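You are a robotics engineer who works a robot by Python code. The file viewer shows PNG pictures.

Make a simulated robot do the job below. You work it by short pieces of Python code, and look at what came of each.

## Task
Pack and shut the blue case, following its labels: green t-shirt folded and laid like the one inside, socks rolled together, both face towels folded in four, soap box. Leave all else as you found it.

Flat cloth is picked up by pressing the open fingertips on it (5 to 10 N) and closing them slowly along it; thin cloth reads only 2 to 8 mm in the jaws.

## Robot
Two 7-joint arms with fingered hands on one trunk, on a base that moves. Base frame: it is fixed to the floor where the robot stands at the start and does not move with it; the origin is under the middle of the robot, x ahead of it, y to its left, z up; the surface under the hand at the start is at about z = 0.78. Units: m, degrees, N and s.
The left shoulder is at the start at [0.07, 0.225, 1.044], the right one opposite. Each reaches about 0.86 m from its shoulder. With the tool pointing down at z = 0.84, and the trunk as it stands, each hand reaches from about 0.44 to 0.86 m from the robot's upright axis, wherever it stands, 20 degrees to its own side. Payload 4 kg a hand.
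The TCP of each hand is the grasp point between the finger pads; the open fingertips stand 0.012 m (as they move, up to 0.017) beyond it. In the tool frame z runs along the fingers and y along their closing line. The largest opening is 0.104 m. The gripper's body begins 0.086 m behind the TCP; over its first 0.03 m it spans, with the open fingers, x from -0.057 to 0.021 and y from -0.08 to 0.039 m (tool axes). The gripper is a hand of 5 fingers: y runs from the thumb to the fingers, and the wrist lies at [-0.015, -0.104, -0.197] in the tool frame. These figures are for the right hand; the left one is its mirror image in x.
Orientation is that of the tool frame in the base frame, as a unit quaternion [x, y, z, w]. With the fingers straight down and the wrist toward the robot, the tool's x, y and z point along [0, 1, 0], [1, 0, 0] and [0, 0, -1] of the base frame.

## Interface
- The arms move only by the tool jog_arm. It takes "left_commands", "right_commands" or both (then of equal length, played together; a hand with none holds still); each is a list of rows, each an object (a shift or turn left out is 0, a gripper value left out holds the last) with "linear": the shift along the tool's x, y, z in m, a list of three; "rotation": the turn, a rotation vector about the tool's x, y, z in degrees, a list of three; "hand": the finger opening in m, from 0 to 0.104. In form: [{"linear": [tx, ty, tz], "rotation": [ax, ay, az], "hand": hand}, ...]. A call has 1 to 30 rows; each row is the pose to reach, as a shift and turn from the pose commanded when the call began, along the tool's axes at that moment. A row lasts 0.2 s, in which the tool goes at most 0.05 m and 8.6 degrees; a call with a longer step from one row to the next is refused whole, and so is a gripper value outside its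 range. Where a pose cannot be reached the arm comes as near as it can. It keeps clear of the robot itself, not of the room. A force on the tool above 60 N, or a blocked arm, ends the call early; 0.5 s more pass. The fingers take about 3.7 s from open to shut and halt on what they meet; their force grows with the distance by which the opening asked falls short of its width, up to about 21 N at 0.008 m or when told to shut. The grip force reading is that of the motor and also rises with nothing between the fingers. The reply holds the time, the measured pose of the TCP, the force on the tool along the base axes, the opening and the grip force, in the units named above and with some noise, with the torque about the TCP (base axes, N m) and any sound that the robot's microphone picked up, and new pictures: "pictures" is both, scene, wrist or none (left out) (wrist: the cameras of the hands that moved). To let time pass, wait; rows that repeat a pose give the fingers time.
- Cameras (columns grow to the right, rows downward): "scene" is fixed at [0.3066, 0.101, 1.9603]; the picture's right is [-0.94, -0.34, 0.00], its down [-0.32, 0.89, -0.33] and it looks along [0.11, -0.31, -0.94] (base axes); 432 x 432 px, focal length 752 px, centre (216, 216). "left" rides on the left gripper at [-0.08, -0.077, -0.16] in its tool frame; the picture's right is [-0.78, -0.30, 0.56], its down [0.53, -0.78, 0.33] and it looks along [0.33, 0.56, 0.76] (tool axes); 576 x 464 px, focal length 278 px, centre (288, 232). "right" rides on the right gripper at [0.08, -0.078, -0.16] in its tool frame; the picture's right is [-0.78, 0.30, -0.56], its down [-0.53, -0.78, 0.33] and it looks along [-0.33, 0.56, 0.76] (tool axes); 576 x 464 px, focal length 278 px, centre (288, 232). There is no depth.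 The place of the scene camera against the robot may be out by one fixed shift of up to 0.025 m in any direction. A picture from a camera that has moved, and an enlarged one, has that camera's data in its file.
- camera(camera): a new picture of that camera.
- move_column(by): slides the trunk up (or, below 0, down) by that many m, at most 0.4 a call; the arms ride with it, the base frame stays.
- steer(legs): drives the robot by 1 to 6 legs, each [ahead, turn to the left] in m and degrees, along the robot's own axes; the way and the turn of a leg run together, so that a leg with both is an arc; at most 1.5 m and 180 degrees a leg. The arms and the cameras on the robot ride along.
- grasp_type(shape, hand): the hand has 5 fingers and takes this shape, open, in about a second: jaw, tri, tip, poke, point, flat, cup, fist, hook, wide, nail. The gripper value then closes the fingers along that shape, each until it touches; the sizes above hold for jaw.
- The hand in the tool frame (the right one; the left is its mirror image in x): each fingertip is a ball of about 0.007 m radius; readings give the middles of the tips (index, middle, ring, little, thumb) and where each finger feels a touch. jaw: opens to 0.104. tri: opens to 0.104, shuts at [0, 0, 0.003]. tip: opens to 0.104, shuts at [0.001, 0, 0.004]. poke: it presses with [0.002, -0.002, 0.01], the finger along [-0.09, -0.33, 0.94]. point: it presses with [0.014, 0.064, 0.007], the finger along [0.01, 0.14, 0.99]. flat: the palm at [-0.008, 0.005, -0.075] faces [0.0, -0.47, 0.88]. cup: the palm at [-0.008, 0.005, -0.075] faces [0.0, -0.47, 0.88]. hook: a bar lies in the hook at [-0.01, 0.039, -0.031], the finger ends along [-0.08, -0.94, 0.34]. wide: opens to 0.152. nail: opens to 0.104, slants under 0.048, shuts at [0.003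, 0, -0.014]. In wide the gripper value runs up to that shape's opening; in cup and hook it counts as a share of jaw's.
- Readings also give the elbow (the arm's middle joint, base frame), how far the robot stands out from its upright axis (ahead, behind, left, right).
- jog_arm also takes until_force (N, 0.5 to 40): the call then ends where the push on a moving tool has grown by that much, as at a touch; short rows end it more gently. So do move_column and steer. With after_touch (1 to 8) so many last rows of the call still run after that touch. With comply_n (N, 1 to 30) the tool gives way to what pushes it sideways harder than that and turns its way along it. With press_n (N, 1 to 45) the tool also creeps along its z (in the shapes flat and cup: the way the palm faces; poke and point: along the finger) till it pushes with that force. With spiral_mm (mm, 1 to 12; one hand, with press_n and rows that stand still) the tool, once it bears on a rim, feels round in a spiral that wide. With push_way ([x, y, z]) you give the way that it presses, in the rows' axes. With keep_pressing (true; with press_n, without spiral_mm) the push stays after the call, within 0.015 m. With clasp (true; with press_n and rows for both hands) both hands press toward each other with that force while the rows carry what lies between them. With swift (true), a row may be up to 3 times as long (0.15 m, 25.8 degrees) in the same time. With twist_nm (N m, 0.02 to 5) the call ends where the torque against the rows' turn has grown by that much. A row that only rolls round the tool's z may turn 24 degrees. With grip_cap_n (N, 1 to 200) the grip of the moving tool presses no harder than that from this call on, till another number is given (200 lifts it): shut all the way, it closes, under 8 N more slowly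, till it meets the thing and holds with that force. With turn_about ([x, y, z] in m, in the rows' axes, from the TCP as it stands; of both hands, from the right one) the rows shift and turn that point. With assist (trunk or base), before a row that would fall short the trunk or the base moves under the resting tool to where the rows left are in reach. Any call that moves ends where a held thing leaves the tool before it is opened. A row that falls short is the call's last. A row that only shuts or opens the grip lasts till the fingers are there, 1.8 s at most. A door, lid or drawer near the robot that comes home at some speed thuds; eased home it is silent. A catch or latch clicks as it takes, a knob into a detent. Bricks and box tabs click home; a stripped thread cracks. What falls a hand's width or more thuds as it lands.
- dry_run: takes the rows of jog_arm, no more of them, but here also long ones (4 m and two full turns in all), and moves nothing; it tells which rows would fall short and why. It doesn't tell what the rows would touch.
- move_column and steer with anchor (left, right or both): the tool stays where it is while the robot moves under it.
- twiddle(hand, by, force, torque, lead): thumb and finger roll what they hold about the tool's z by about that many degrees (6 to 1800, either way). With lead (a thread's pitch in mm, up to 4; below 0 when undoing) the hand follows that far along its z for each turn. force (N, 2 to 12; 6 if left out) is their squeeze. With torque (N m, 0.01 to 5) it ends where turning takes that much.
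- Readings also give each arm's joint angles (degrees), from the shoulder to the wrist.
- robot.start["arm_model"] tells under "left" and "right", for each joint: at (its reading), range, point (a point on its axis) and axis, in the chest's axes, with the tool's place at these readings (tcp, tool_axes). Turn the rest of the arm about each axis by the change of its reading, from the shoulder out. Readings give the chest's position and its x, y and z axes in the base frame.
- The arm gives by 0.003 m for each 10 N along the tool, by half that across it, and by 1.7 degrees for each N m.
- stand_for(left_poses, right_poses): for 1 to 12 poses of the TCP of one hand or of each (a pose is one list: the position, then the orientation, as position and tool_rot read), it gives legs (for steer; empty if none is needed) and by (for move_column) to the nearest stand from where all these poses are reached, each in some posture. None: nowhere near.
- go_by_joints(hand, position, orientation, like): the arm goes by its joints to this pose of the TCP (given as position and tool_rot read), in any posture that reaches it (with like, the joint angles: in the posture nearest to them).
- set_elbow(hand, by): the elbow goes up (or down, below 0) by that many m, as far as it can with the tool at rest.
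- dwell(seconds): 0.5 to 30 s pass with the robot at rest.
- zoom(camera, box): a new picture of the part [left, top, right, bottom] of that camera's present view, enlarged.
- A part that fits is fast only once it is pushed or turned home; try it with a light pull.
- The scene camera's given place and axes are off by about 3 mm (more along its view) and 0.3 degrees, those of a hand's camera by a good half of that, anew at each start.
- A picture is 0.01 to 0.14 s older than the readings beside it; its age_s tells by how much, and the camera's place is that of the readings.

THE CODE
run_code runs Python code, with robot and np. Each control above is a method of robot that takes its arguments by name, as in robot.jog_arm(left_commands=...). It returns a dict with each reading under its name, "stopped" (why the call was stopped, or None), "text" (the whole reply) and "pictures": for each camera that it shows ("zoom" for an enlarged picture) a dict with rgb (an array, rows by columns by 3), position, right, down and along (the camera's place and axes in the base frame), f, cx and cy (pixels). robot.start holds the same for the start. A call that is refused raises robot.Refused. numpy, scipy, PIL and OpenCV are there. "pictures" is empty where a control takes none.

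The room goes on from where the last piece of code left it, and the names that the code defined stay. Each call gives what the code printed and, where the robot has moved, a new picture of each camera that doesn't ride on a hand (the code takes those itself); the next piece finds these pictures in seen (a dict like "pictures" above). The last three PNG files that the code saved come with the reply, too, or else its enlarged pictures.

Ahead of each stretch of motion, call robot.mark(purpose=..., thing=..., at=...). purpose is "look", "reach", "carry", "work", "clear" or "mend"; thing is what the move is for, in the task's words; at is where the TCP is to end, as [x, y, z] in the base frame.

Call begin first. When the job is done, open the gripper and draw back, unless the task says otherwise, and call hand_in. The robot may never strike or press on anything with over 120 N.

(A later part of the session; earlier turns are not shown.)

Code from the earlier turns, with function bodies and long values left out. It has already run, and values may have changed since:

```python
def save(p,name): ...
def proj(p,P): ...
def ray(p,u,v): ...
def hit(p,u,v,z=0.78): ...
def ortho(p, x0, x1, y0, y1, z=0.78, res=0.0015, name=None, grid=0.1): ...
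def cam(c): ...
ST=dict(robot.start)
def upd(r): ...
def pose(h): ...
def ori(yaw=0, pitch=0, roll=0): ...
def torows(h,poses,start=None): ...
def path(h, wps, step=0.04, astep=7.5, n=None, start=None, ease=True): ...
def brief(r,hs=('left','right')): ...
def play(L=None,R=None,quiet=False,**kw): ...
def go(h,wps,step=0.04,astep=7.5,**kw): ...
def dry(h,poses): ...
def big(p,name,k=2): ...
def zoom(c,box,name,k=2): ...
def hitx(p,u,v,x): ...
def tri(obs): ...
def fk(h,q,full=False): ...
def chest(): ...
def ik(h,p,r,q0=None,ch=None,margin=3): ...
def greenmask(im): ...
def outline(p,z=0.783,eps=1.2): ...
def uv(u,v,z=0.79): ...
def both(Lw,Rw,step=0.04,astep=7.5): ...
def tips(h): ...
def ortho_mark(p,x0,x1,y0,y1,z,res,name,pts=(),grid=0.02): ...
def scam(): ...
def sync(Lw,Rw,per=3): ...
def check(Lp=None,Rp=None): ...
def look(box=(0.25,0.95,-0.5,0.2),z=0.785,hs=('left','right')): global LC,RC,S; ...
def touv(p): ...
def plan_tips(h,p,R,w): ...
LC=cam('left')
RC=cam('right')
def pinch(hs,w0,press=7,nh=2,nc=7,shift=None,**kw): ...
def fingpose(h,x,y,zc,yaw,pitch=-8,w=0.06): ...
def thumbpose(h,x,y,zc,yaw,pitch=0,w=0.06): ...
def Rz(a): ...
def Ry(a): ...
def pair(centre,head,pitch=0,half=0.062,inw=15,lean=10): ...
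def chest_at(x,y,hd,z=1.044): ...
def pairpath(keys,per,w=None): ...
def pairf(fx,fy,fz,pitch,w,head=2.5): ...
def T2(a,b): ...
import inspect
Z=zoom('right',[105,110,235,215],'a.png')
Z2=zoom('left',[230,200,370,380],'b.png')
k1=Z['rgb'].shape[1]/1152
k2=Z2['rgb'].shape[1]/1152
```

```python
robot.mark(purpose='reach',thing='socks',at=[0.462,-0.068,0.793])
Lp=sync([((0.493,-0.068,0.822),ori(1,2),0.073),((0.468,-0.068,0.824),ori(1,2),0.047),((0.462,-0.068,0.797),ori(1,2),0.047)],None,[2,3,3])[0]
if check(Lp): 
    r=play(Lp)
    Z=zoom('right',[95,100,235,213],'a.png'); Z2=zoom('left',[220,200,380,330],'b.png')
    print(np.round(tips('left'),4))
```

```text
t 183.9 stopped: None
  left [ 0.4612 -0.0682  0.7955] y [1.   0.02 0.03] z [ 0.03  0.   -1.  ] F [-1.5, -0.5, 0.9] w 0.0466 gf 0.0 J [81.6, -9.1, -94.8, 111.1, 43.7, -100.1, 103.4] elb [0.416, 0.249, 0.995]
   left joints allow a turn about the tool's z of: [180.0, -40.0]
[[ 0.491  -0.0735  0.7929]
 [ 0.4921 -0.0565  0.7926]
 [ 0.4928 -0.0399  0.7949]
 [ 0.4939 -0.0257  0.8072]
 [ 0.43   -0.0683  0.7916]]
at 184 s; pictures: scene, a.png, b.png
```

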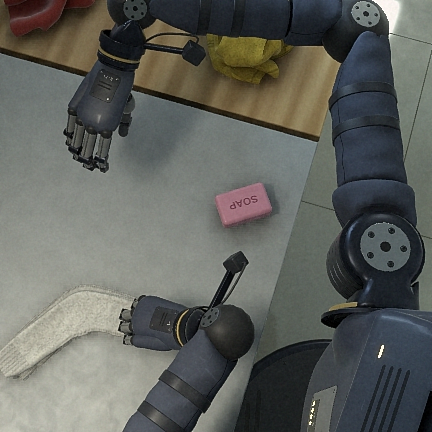

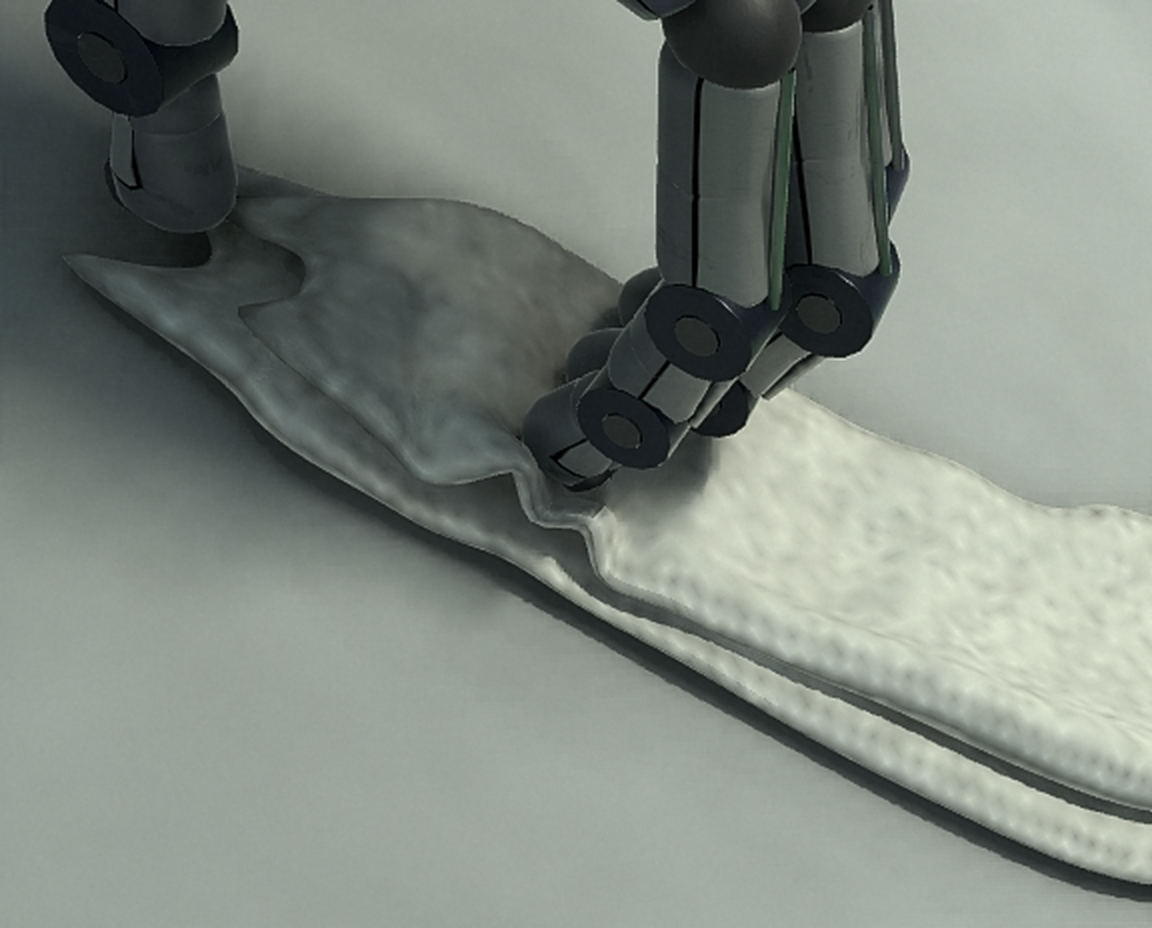

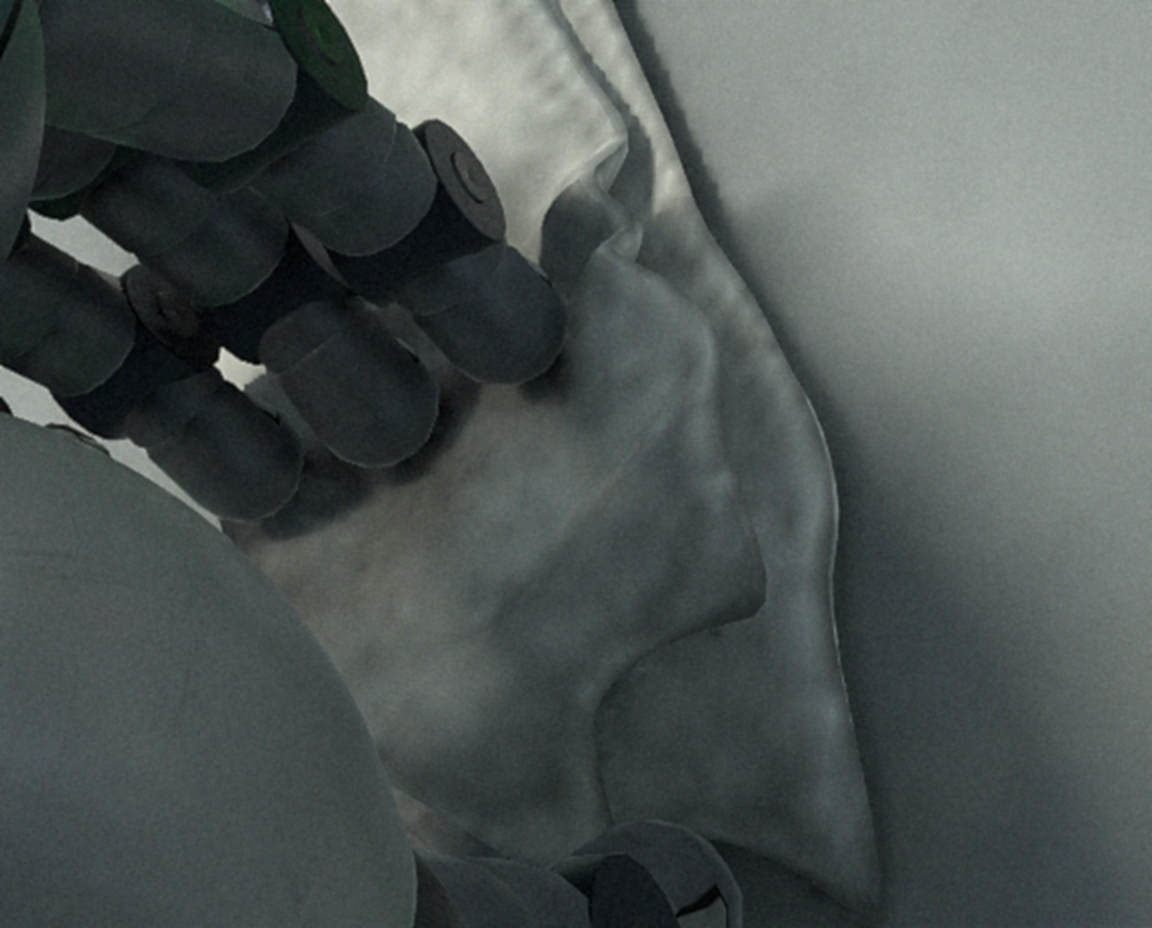

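```python
robot.mark(purpose='reach',thing='socks',at=[0.461,-0.068,0.792])
r=pinch(['left'],0.047,press=6,nh=2,nc=7)
Z=zoom('right',[95,100,235,213],'a.png'); Z2=zoom('left',[220,200,380,330],'b.png')
print(np.round(tips('left'),4))
```

```text
t 187.2 stopped: None
  left [ 0.4615 -0.0686  0.793 ] y [1.   0.02 0.03] z [ 0.03 -0.   -1.  ] F [-0.4, 0.5, 8.5] w 0.0112 gf 21.1 J [81.2, -9.1, -95.2, 111.0, 43.1, -99.9, 103.5] elb [0.415, 0.249, 0.993]
   left joints allow a turn about the tool's z of: [180.0, -40.0]
[[ 0.4745 -0.0749  0.7894]
 [ 0.4714 -0.0573  0.7917]
 [ 0.4703 -0.0407  0.792 ]
 [ 0.4721 -0.0263  0.8056]
 [ 0.4604 -0.0693  0.7937]]
at 187 s; pictures: scene, a.png, b.png
```

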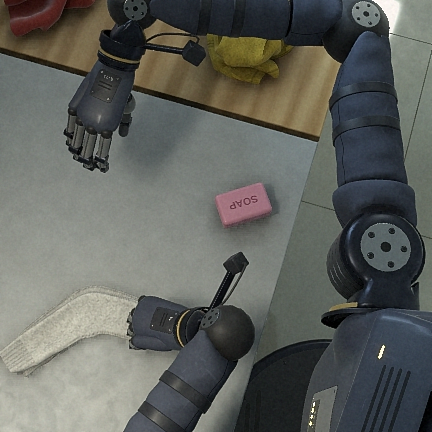

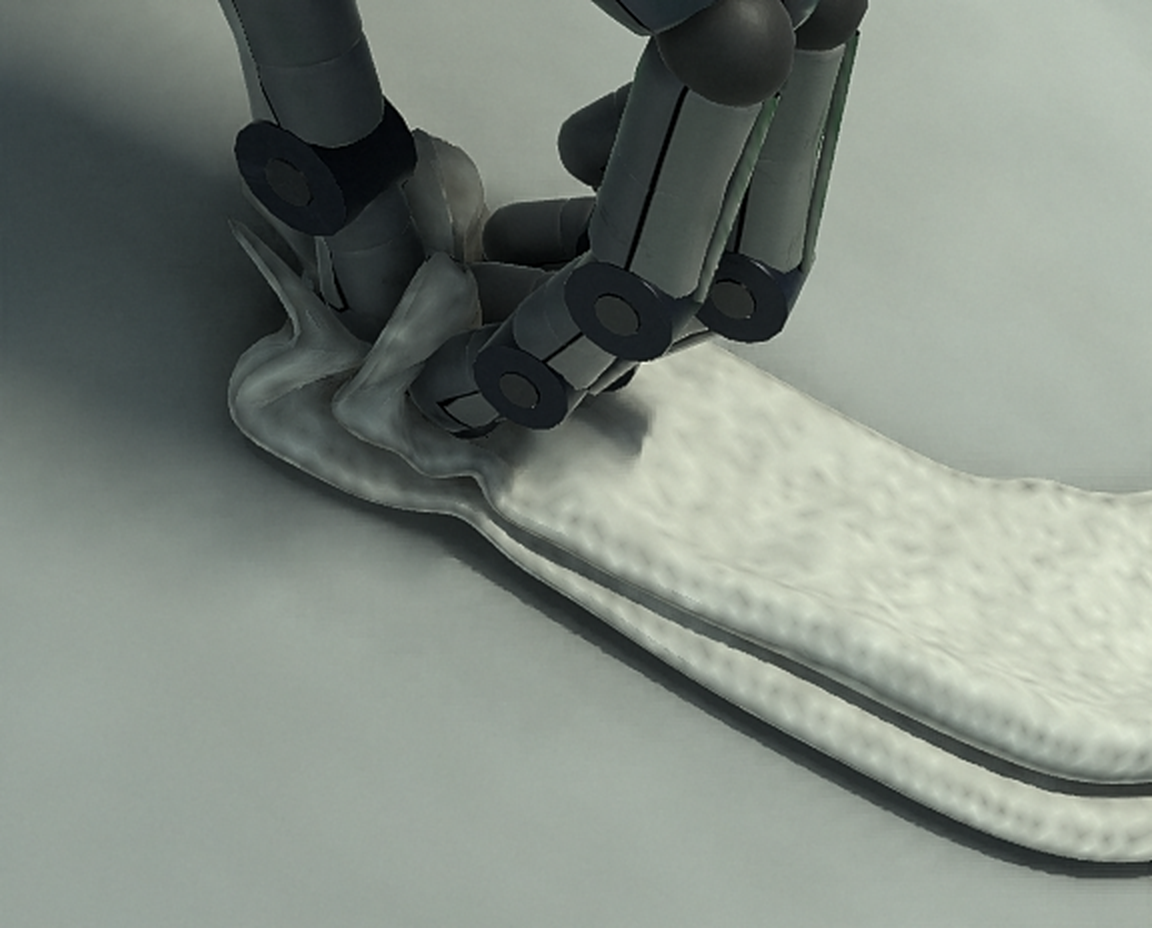

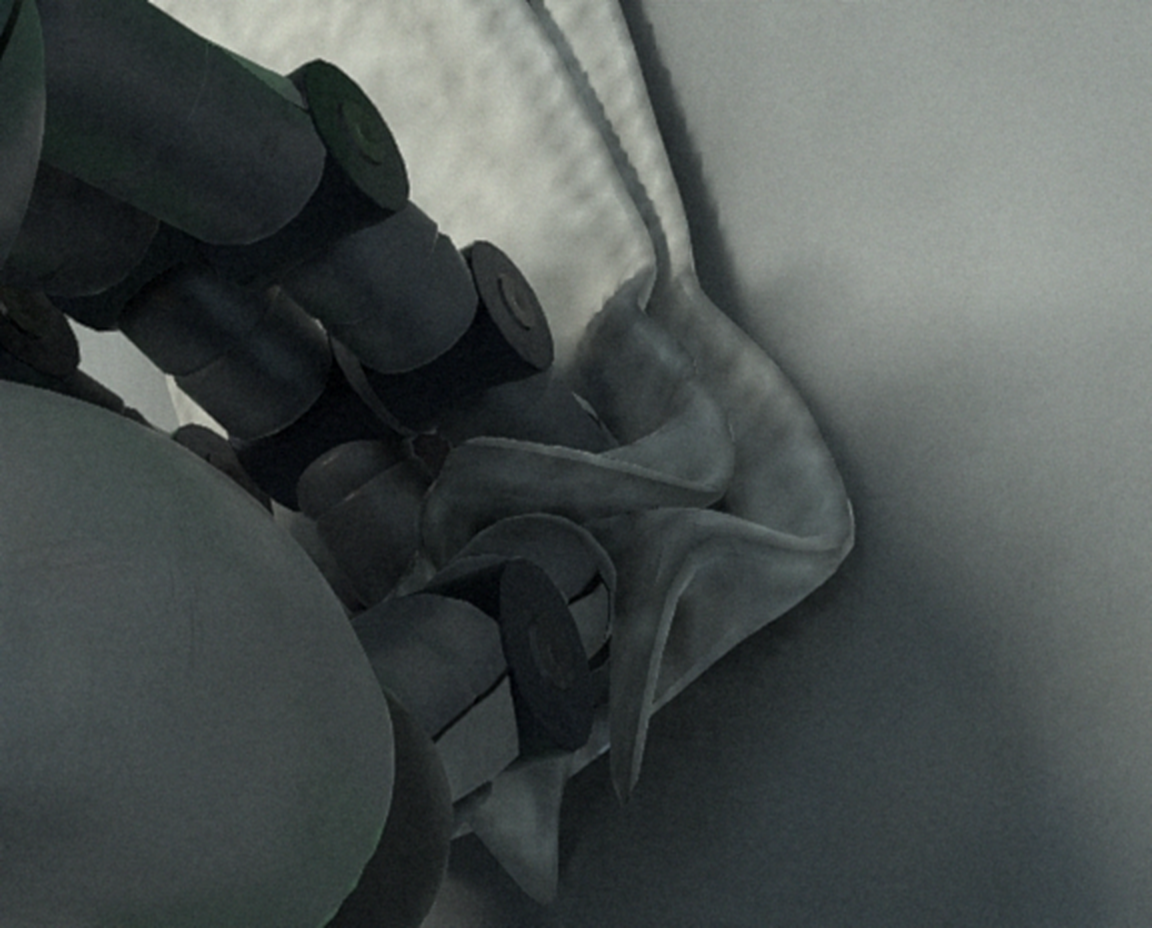

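```python
robot.mark(purpose='work',thing='socks',at=[0.505,-0.068,0.815])
Lp=sync([((0.470,-0.068,0.806),ori(1,-6)),((0.487,-0.068,0.815),ori(1,-15)),((0.505,-0.068,0.815),ori(1,-24))],None,[2,2,2])[0]
if check(Lp): 
    r=play(Lp)
    Z=zoom('right',[110,100,250,213],'a.png'); Z2=zoom('left',[220,200,380,330],'b.png')
    print(np.round(tips('left'),4))
```

```text
t 188.8 stopped: None
  left [ 0.5049 -0.0676  0.8129] y [ 0.91  0.01 -0.41] z [-0.41 -0.   -0.91] F [-2.1, -1.3, -0.7] w 0.0072 gf 21.2 J [86.4, -9.1, -87.7, 86.6, 73.4, -90.7, 80.8] elb [0.419, 0.249, 1.023]
   left joints allow a turn about the tool's z of: [130.0, -30.0]
[[ 0.515  -0.0741  0.804 ]
 [ 0.5123 -0.0569  0.8074]
 [ 0.5104 -0.0399  0.8087]
 [ 0.518  -0.0251  0.8207]
 [ 0.5037 -0.0687  0.813 ]]
at 189 s; pictures: scene, a.png, b.png
```

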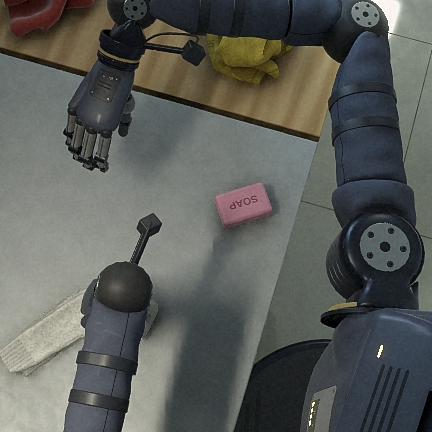

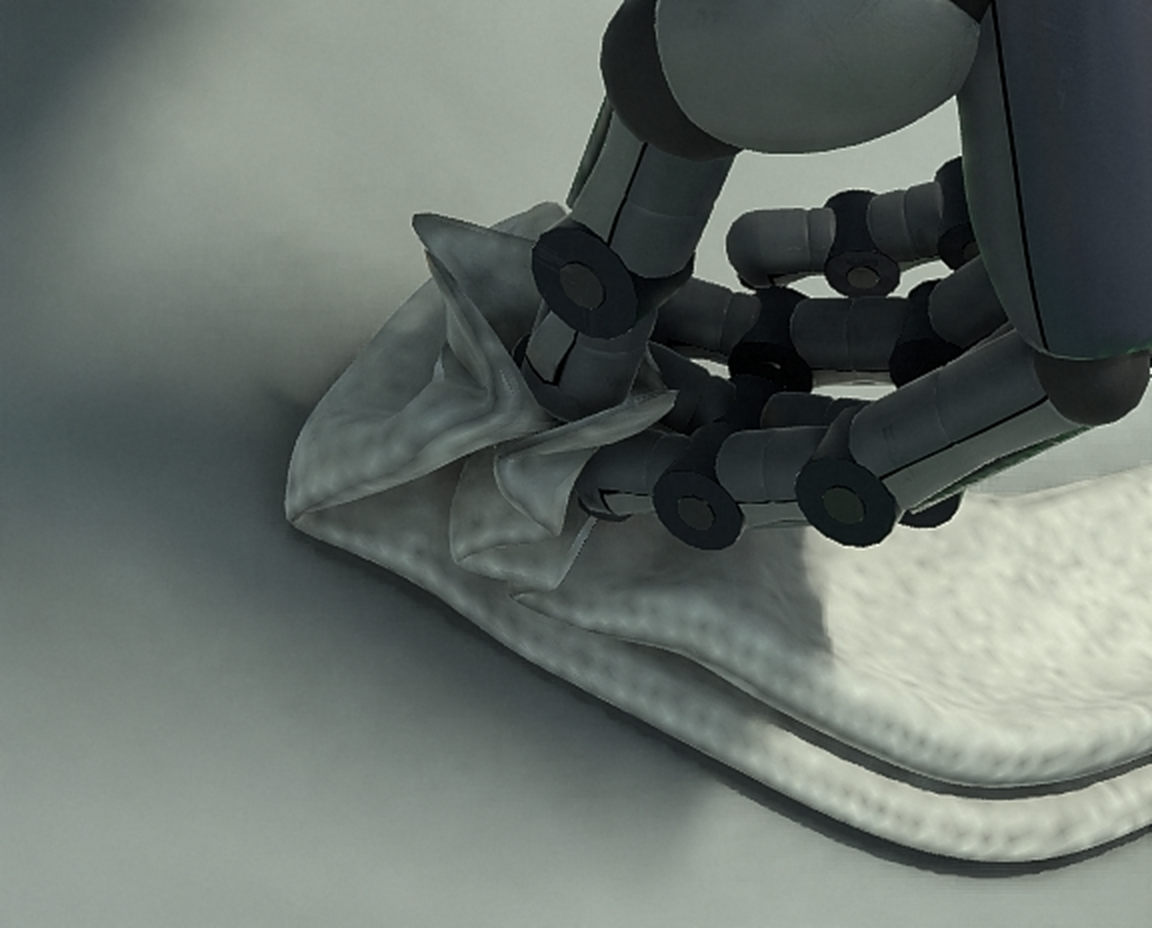

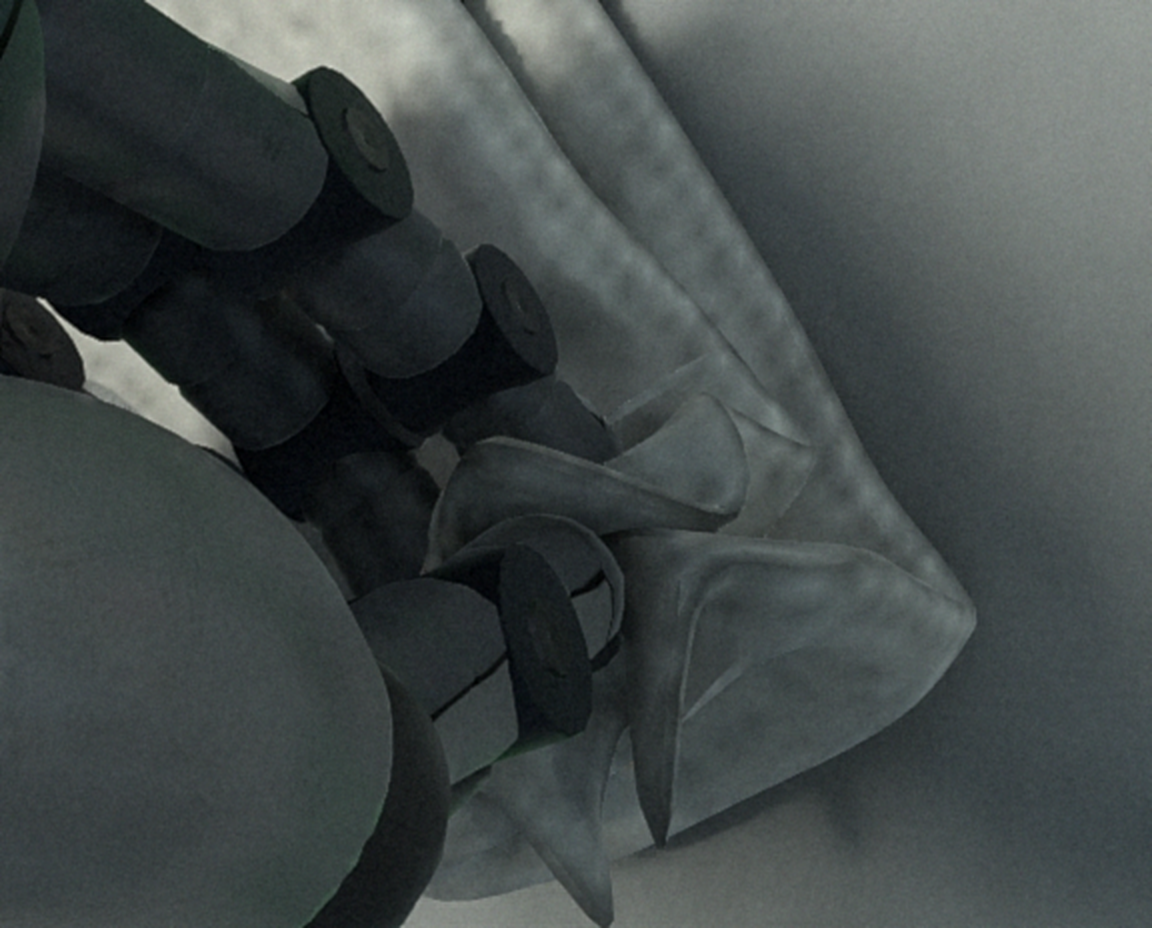

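```python
robot.mark(purpose='work',thing='socks',at=[0.535,-0.067,0.810])
Lp=sync([((0.522,-0.067,0.816),ori(1,-26)),((0.535,-0.067,0.811),ori(1,-28))],None,[2,2])[0]
if check(Lp): 
    r=play(Lp)
    Z=zoom('right',[125,105,265,218],'a.png'); Z2=zoom('left',[240,210,400,340],'b.png')
    print(np.round(tips('left'),4))
```

```text
t 190.2 stopped: None
  left [ 0.5348 -0.0667  0.8104] y [ 0.88  0.02 -0.47] z [-0.47 -0.01 -0.88] F [-3.3, -0.2, 0.6] w 0.0072 gf 21.3 J [85.5, -11.3, -86.5, 75.7, 76.0, -90.4, 72.6] elb [0.419, 0.237, 1.019]
   left joints allow a turn about the tool's z of: [110.0, -20.0]
[[ 0.5444 -0.0731  0.8009]
 [ 0.5417 -0.056   0.8044]
 [ 0.5397 -0.039   0.8058]
 [ 0.5481 -0.024   0.8171]
 [ 0.5336 -0.0678  0.8106]]
at 190 s; pictures: scene, a.png, b.png
```

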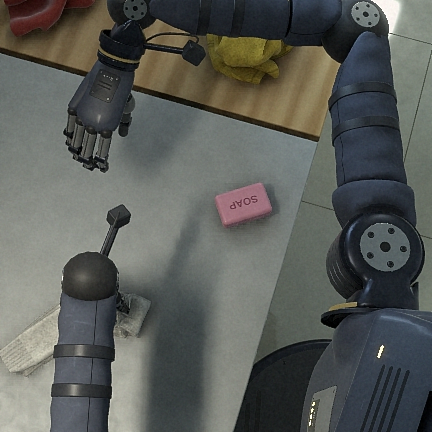

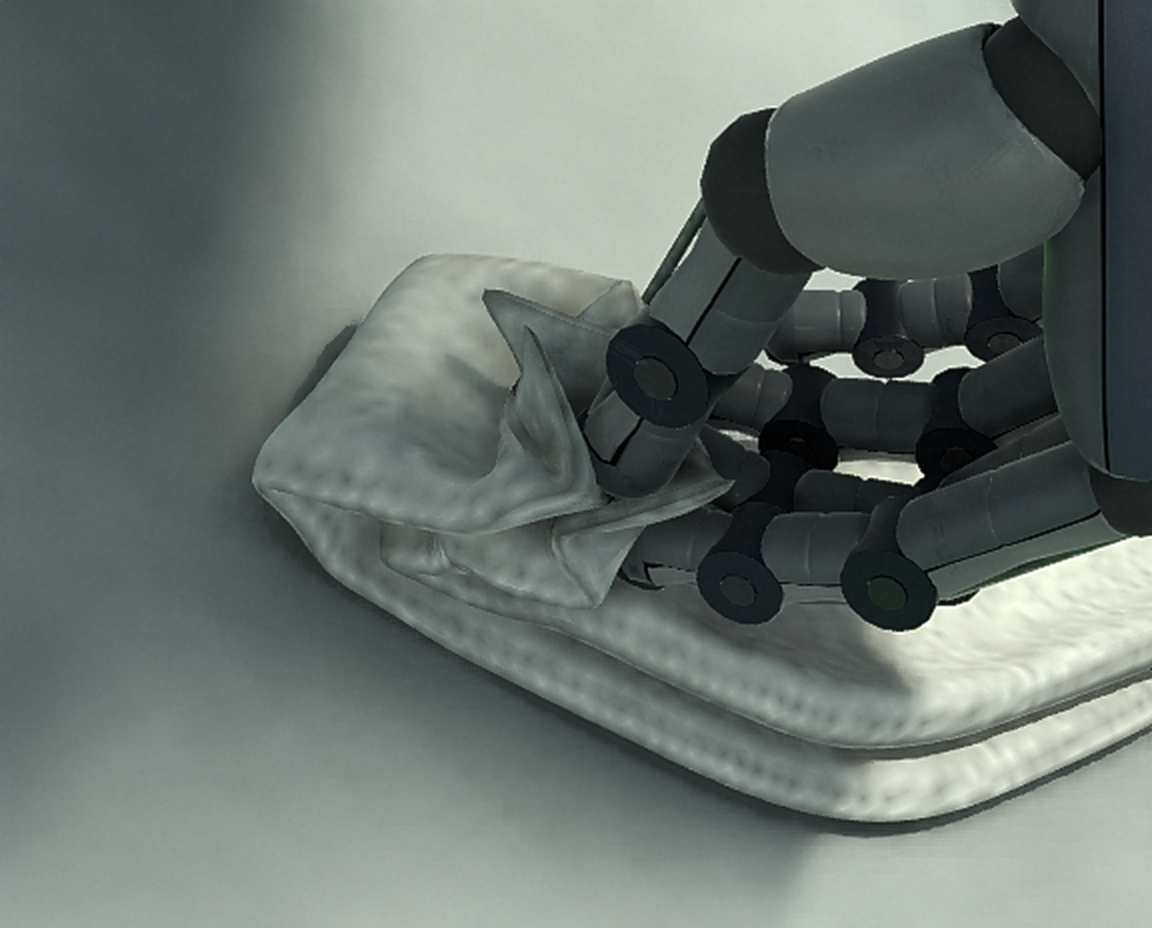

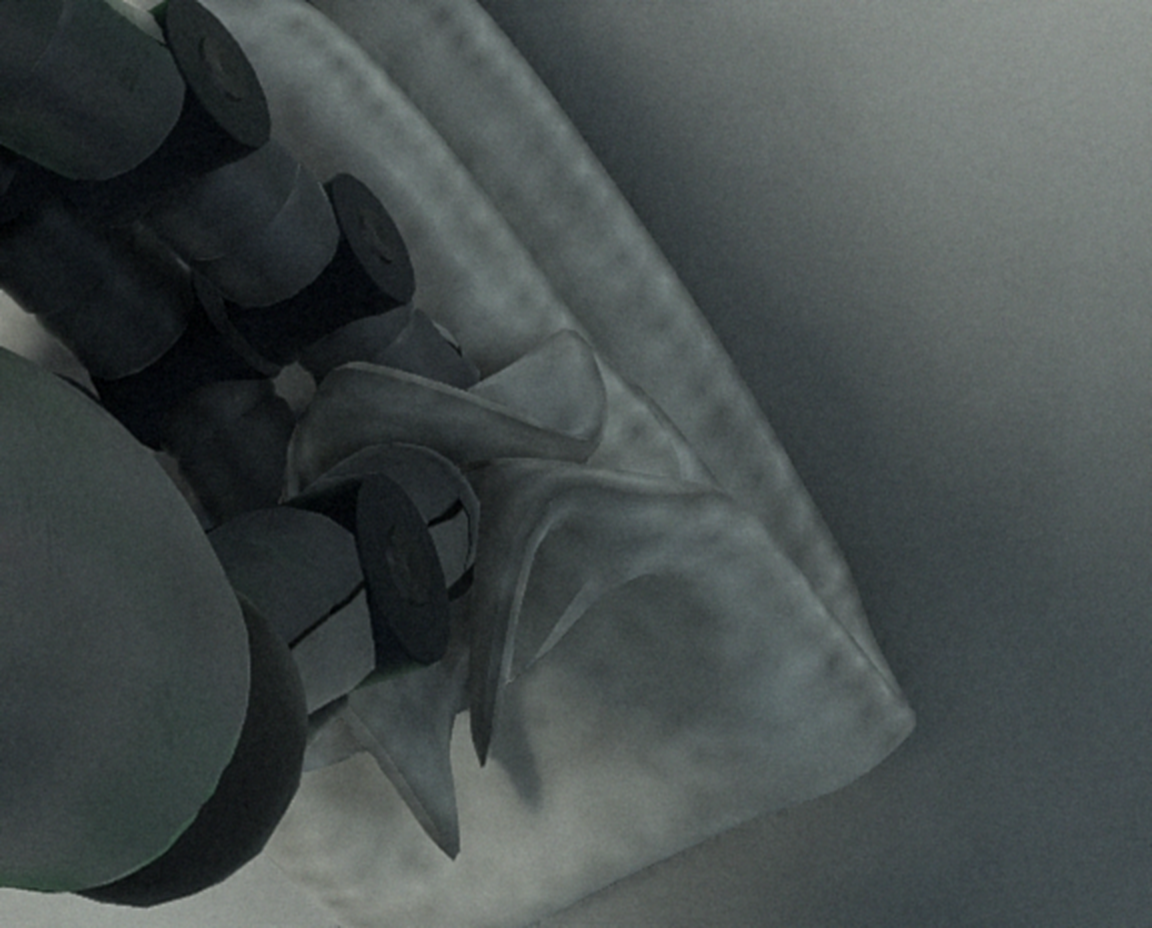

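```python
robot.mark(purpose='work',thing='socks',at=[0.525,-0.067,0.845])
Lp=sync([((0.549,-0.067,0.815),ori(1,-14),0.028),((0.555,-0.067,0.838),ori(1,-4),0.045),((0.527,-0.067,0.848),ori(1,0),0.075)],None,[4,3,4])[0]
if check(Lp): 
    r=play(Lp)
    Z=zoom('right',[125,105,265,218],'a.png'); Z2=zoom('left',[250,210,430,355],'b.png')
    print(np.round(tips('left'),4))
```

```text
t 193.0 stopped: None
  left [ 0.5276 -0.0672  0.8481] y [ 1.    0.02 -0.  ] z [-0. -0. -1.] F [0.1, -0.3, -1.5] w 0.0764 gf 0.0 J [92.6, -7.7, -91.4, 100.2, 55.3, -90.4, 94.5] elb [0.418, 0.257, 1.056]
   left joints allow a turn about the tool's z of: [160.0, -40.0]
[[ 0.5727 -0.0727  0.844 ]
 [ 0.5726 -0.0557  0.8441]
 [ 0.5723 -0.038   0.8471]
 [ 0.5738 -0.0236  0.8622]
 [ 0.4815 -0.0684  0.8455]]
at 193 s; pictures: scene, a.png, b.png
```

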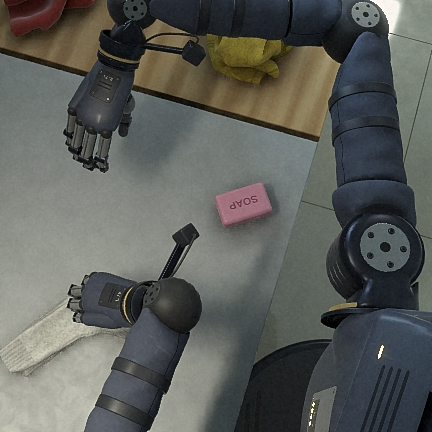

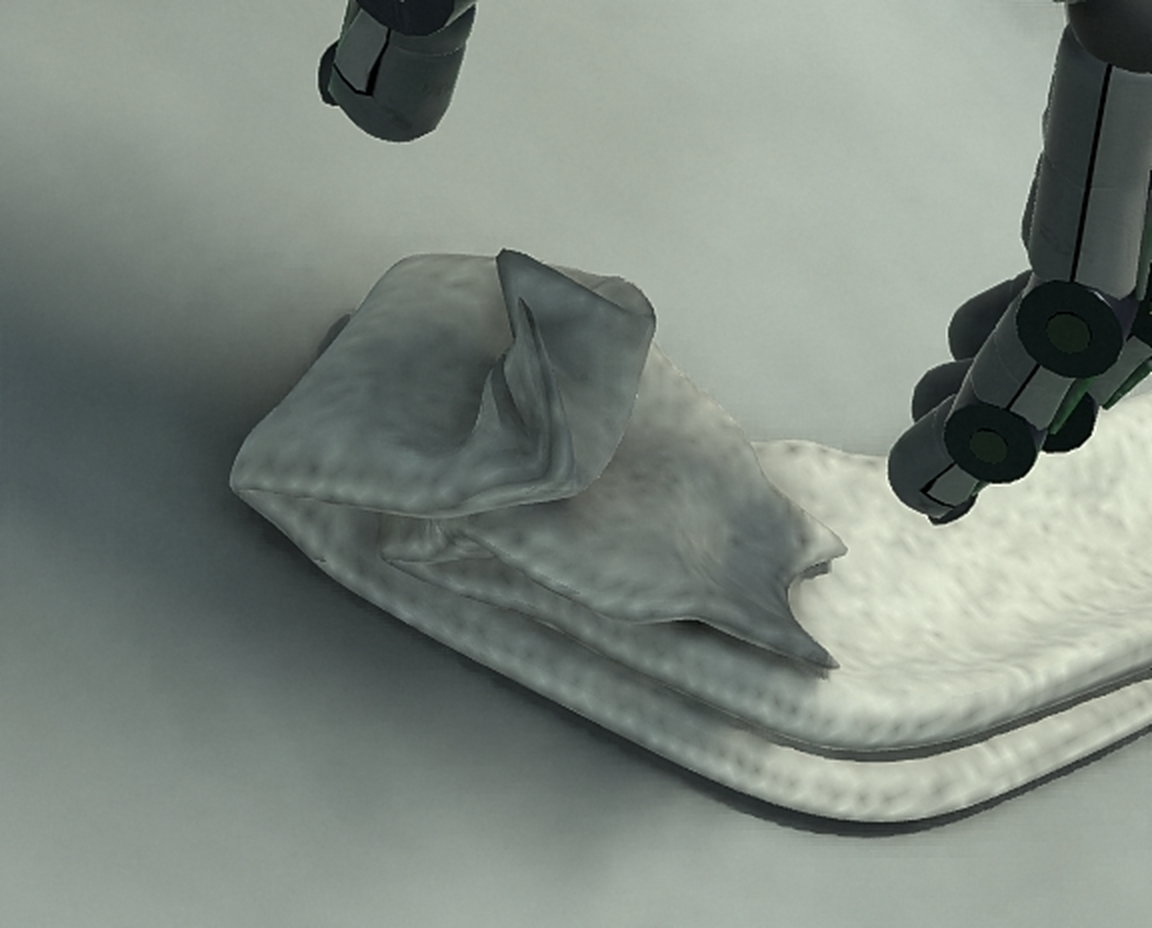

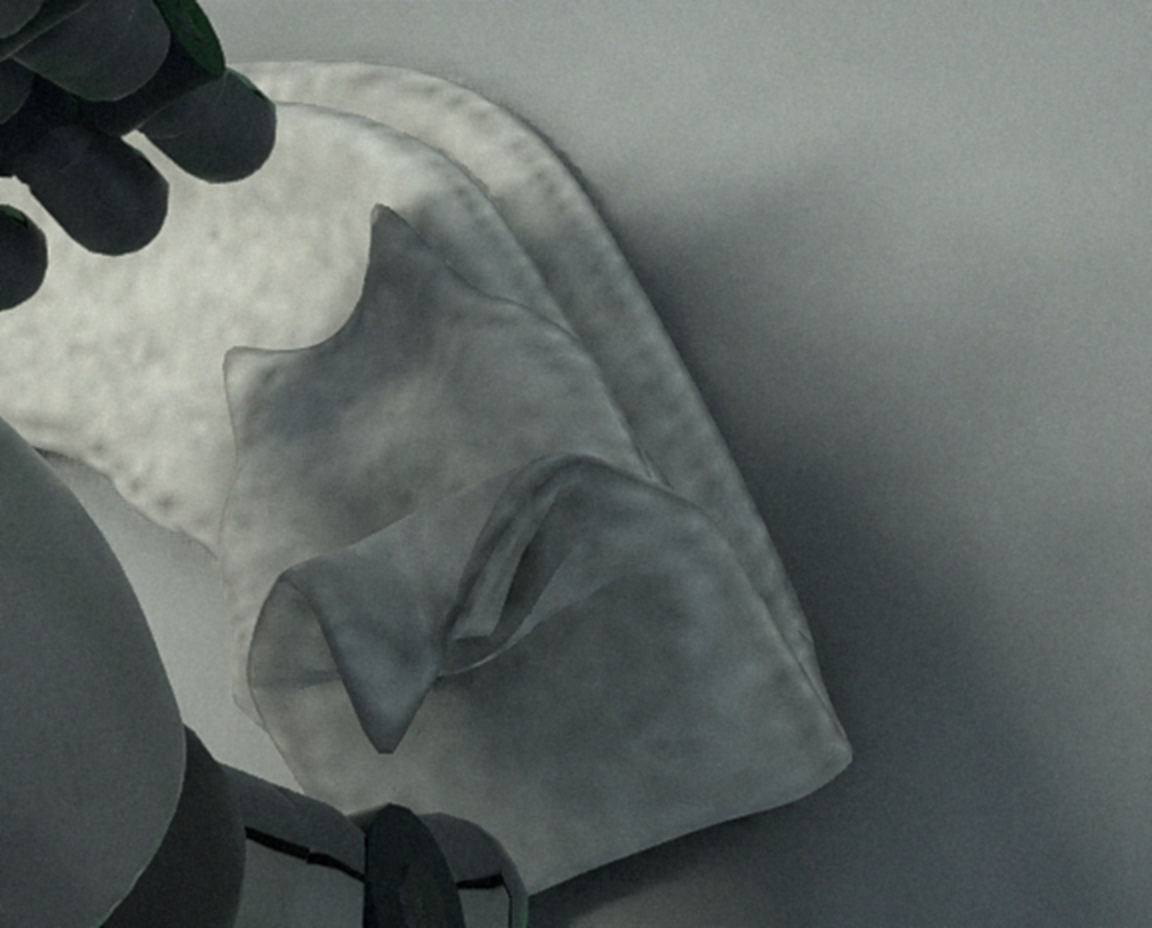

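```python
def TZ(a,b):
    q,e=tri([(Z,a[0]/2,a[1]/2),(Z2,b[0]/2,b[1]/2)]); return np.round(q,4),e
for nm,a,b in [('outer fold near',(233,487),(850,760)),('inner toe R',(835,665),(380,207)),('inner toe L',(845,550),(228,352)),('outer toe L',(503,251),(388,750)),('outer toe R',(523,300),(443,672)),('hook near',(578,492),(575,457)),('hook far',(652,315),(285,575))]:
    print(nm,TZ(a,b))
look(box=(0.42,0.72,-0.15,0.12),z=0.79,hs=())
ortho(LC,0.42,0.72,-0.15,0.12,z=0.795,res=0.0004,name='a.png',grid=0.02)
ortho(RC,0.42,0.72,-0.15,0.12,z=0.79,res=0.0004,name='b.png',grid=0.02)
print(ST['t'])
```

```text
outer fold near (array([ 0.487 , -0.0955,  0.7867]), [0.0012, 0.0012])
inner toe R (array([ 0.5782, -0.0711,  0.7977]), [0.001, 0.001])
inner toe L (array([ 0.573 , -0.0385,  0.7937]), [0.0011, 0.0011])
outer toe L (array([ 0.5018, -0.0568,  0.8227]), [0.0009, 0.0009])
outer toe R (array([ 0.5074, -0.0664,  0.8237]), [0.0, 0.0])
hook near (array([ 0.5271, -0.0868,  0.8133]), [0.001, 0.001])
hook far (array([ 0.525 , -0.0524,  0.825 ]), [0.001, 0.001])
193.0
at 193 s; pictures: c.png, a.png, b.png
```

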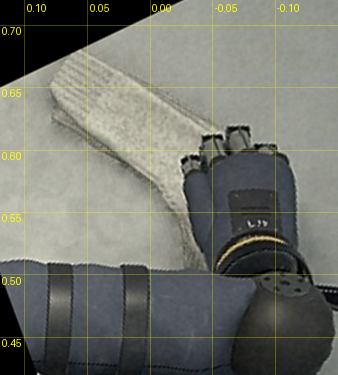

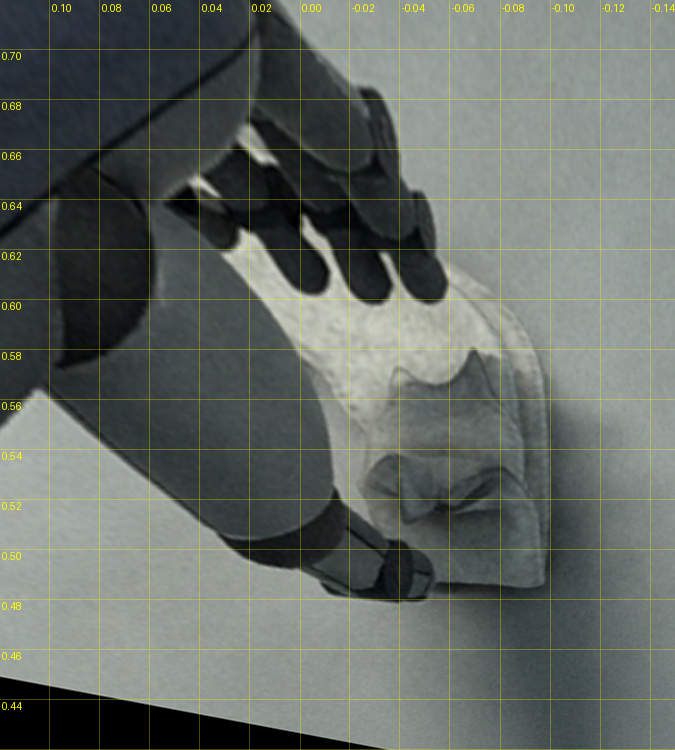

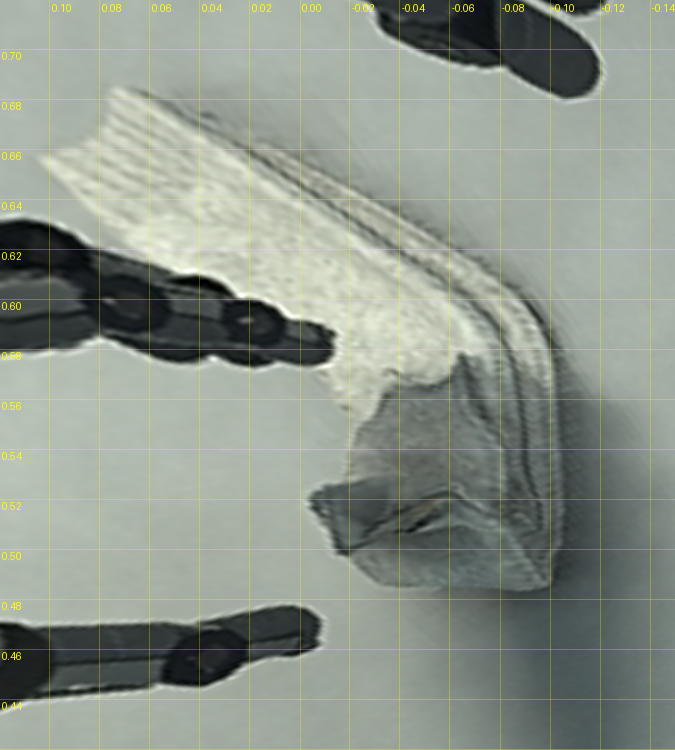

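```python
def TF(T,F,hd,org):
    # T,F: (along, z) of thumb and finger tip centres; org: xy where along=0; hd heading
    u=np.array([np.cos(np.radians(hd)),np.sin(np.radians(hd)),0]); o=np.array([org[0],org[1],0.])
    d=np.array(F)-np.array(T); pt=np.degrees(np.arctan2(d[1],d[0])); w=np.linalg.norm(d)-0.014
    m=(np.array(F)+np.array(T))/2; R=ori(hd,pt)
    return (o+u*m[0]+[0,0,m[1]]-R.apply([0,0,0.0037]),R,round(max(w,0),4))
def lerpTF(keys,ns,hd,org):
    out=[]
    for (a,b),n in zip(zip(keys[:-1],keys[1:]),ns):
        for i in range(1,n+1):
            k=np.array(a)+(np.array(b)-np.array(a))*i/n
            out.append(TF(k[:2],k[2:],hd,org))
    return out
org=(0,-0.075); hd=1
robot.mark(purpose='work',thing='socks',at=[0.533,-0.066,0.805])
k0=(0.469,0.7885,0.549,0.798)
a=TF(k0[:2],k0[2:],hd,org)
Lp=sync([((a[0][0]+0.003,a[0][1],0.828),a[1],a[2]),a],None,[3,3])[0]
Lp+=lerpTF([k0,(0.488,0.7885,0.549,0.798),(0.503,0.795,0.549,0.798),(0.514,0.803,0.549,0.798)],[4,3,3],hd,org)
print([np.round(q[0],4) for q in Lp[5::3]])
if check(Lp): 
    r=play(Lp)
    Z=zoom('right',[125,105,265,218],'a.png'); Z2=zoom('left',[220,190,400,335],'b.png')
    print(np.round(tips('left'),4))
```

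```text
[array([ 0.5085, -0.0661,  0.7969]), array([ 0.5155, -0.066 ,  0.7969]), array([ 0.523 , -0.0659,  0.7991]), array([ 0.5298, -0.0658,  0.8029])]
t 196.7 stopped: None
  left [ 0.5319 -0.0658  0.8052] y [ 0.99  0.02 -0.14] z [-0.14  0.   -0.99] F [-2.7, 0.5, 0.8] w 0.0217 gf 10.8 J [81.2, -8.0, -87.2, 93.6, 52.8, -92.6, 85.2] elb [0.415, 0.255, 0.994]
   left joints allow a turn about the tool's z of: [140.0, -40.0]
[[ 0.544  -0.0719  0.8021]
 [ 0.5483 -0.0543  0.8008]
 [ 0.546  -0.0381  0.8031]
 [ 0.5499 -0.0232  0.8147]
 [ 0.5259 -0.0664  0.8059]]
at 197 s; pictures: scene, a.png, b.png
```

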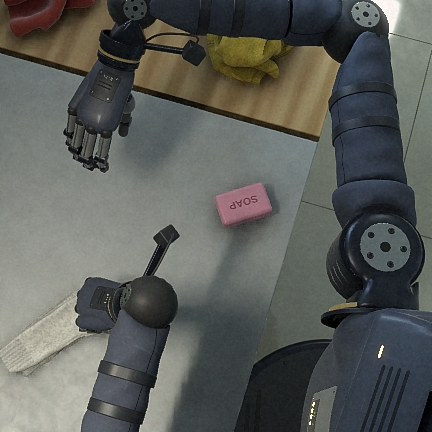

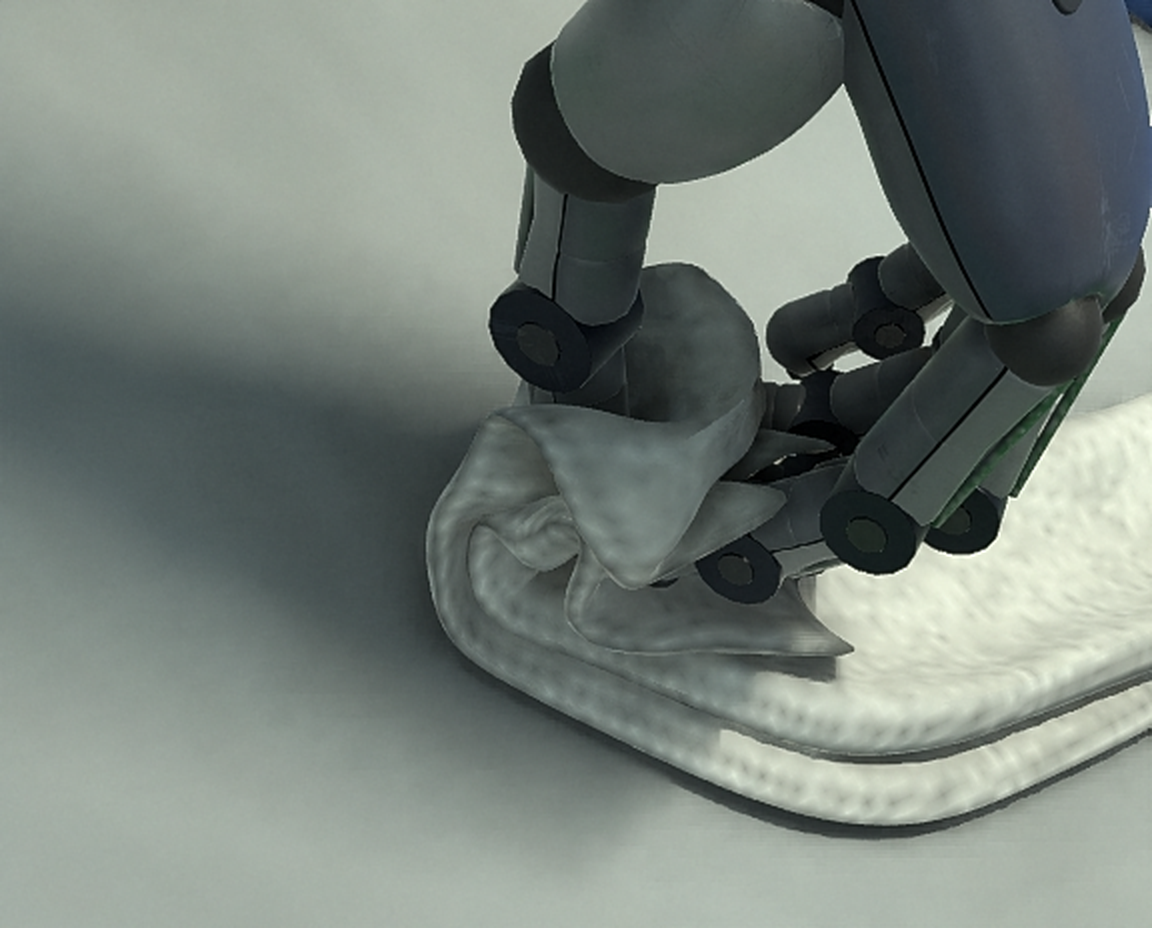

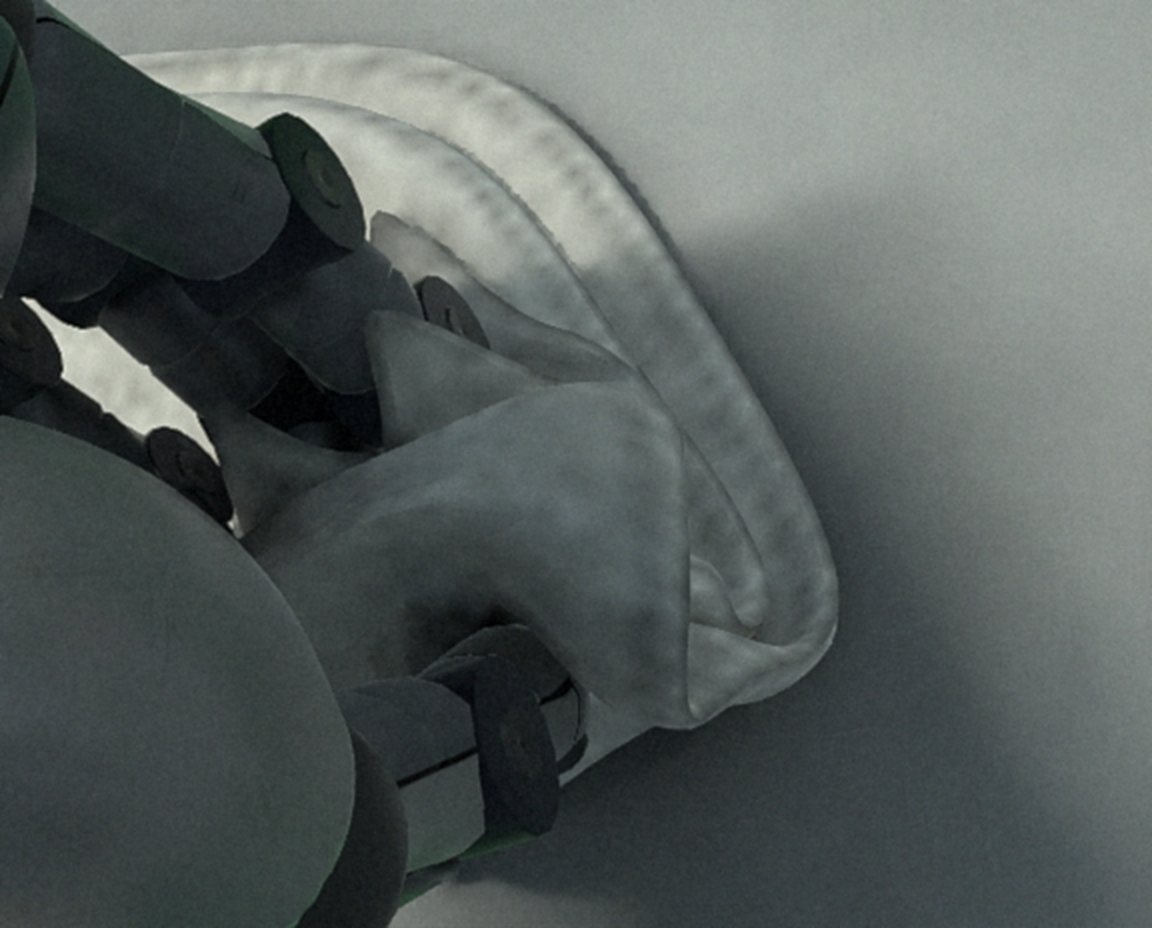

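```python
robot.mark(purpose='work',thing='socks',at=[0.60,-0.057,0.82])
Lp=sync([((0.543,-0.065,0.816),ori(4,-24),0.018),((0.559,-0.063,0.818),ori(8,-38),0.018)],None,[3,3])[0]
if check(Lp): 
    r=play(Lp)
    Z=zoom('right',[135,105,275,218],'a.png'); Z2=zoom('left',[220,190,400,335],'b.png')
    print(np.round(tips('left'),4))
```

```text
t 199.1 stopped: None
  left [ 0.5583 -0.063   0.8171] y [ 0.78  0.11 -0.62] z [-0.61 -0.09 -0.79] F [-2.3, -0.2, 0.6] w 0.0189 gf 0.0 J [87.3, -15.3, -87.2, 58.9, 86.9, -91.9, 67.2] elb [0.418, 0.214, 1.029]
   left joints allow a turn about the tool's z of: [100.0, -10.0]
[[ 0.5691 -0.0668  0.8045]
 [ 0.567  -0.0507  0.8041]
 [ 0.5683 -0.0334  0.806 ]
 [ 0.5748 -0.0172  0.8146]
 [ 0.5443 -0.0653  0.8246]]
at 199 s; pictures: scene, a.png, b.png
```

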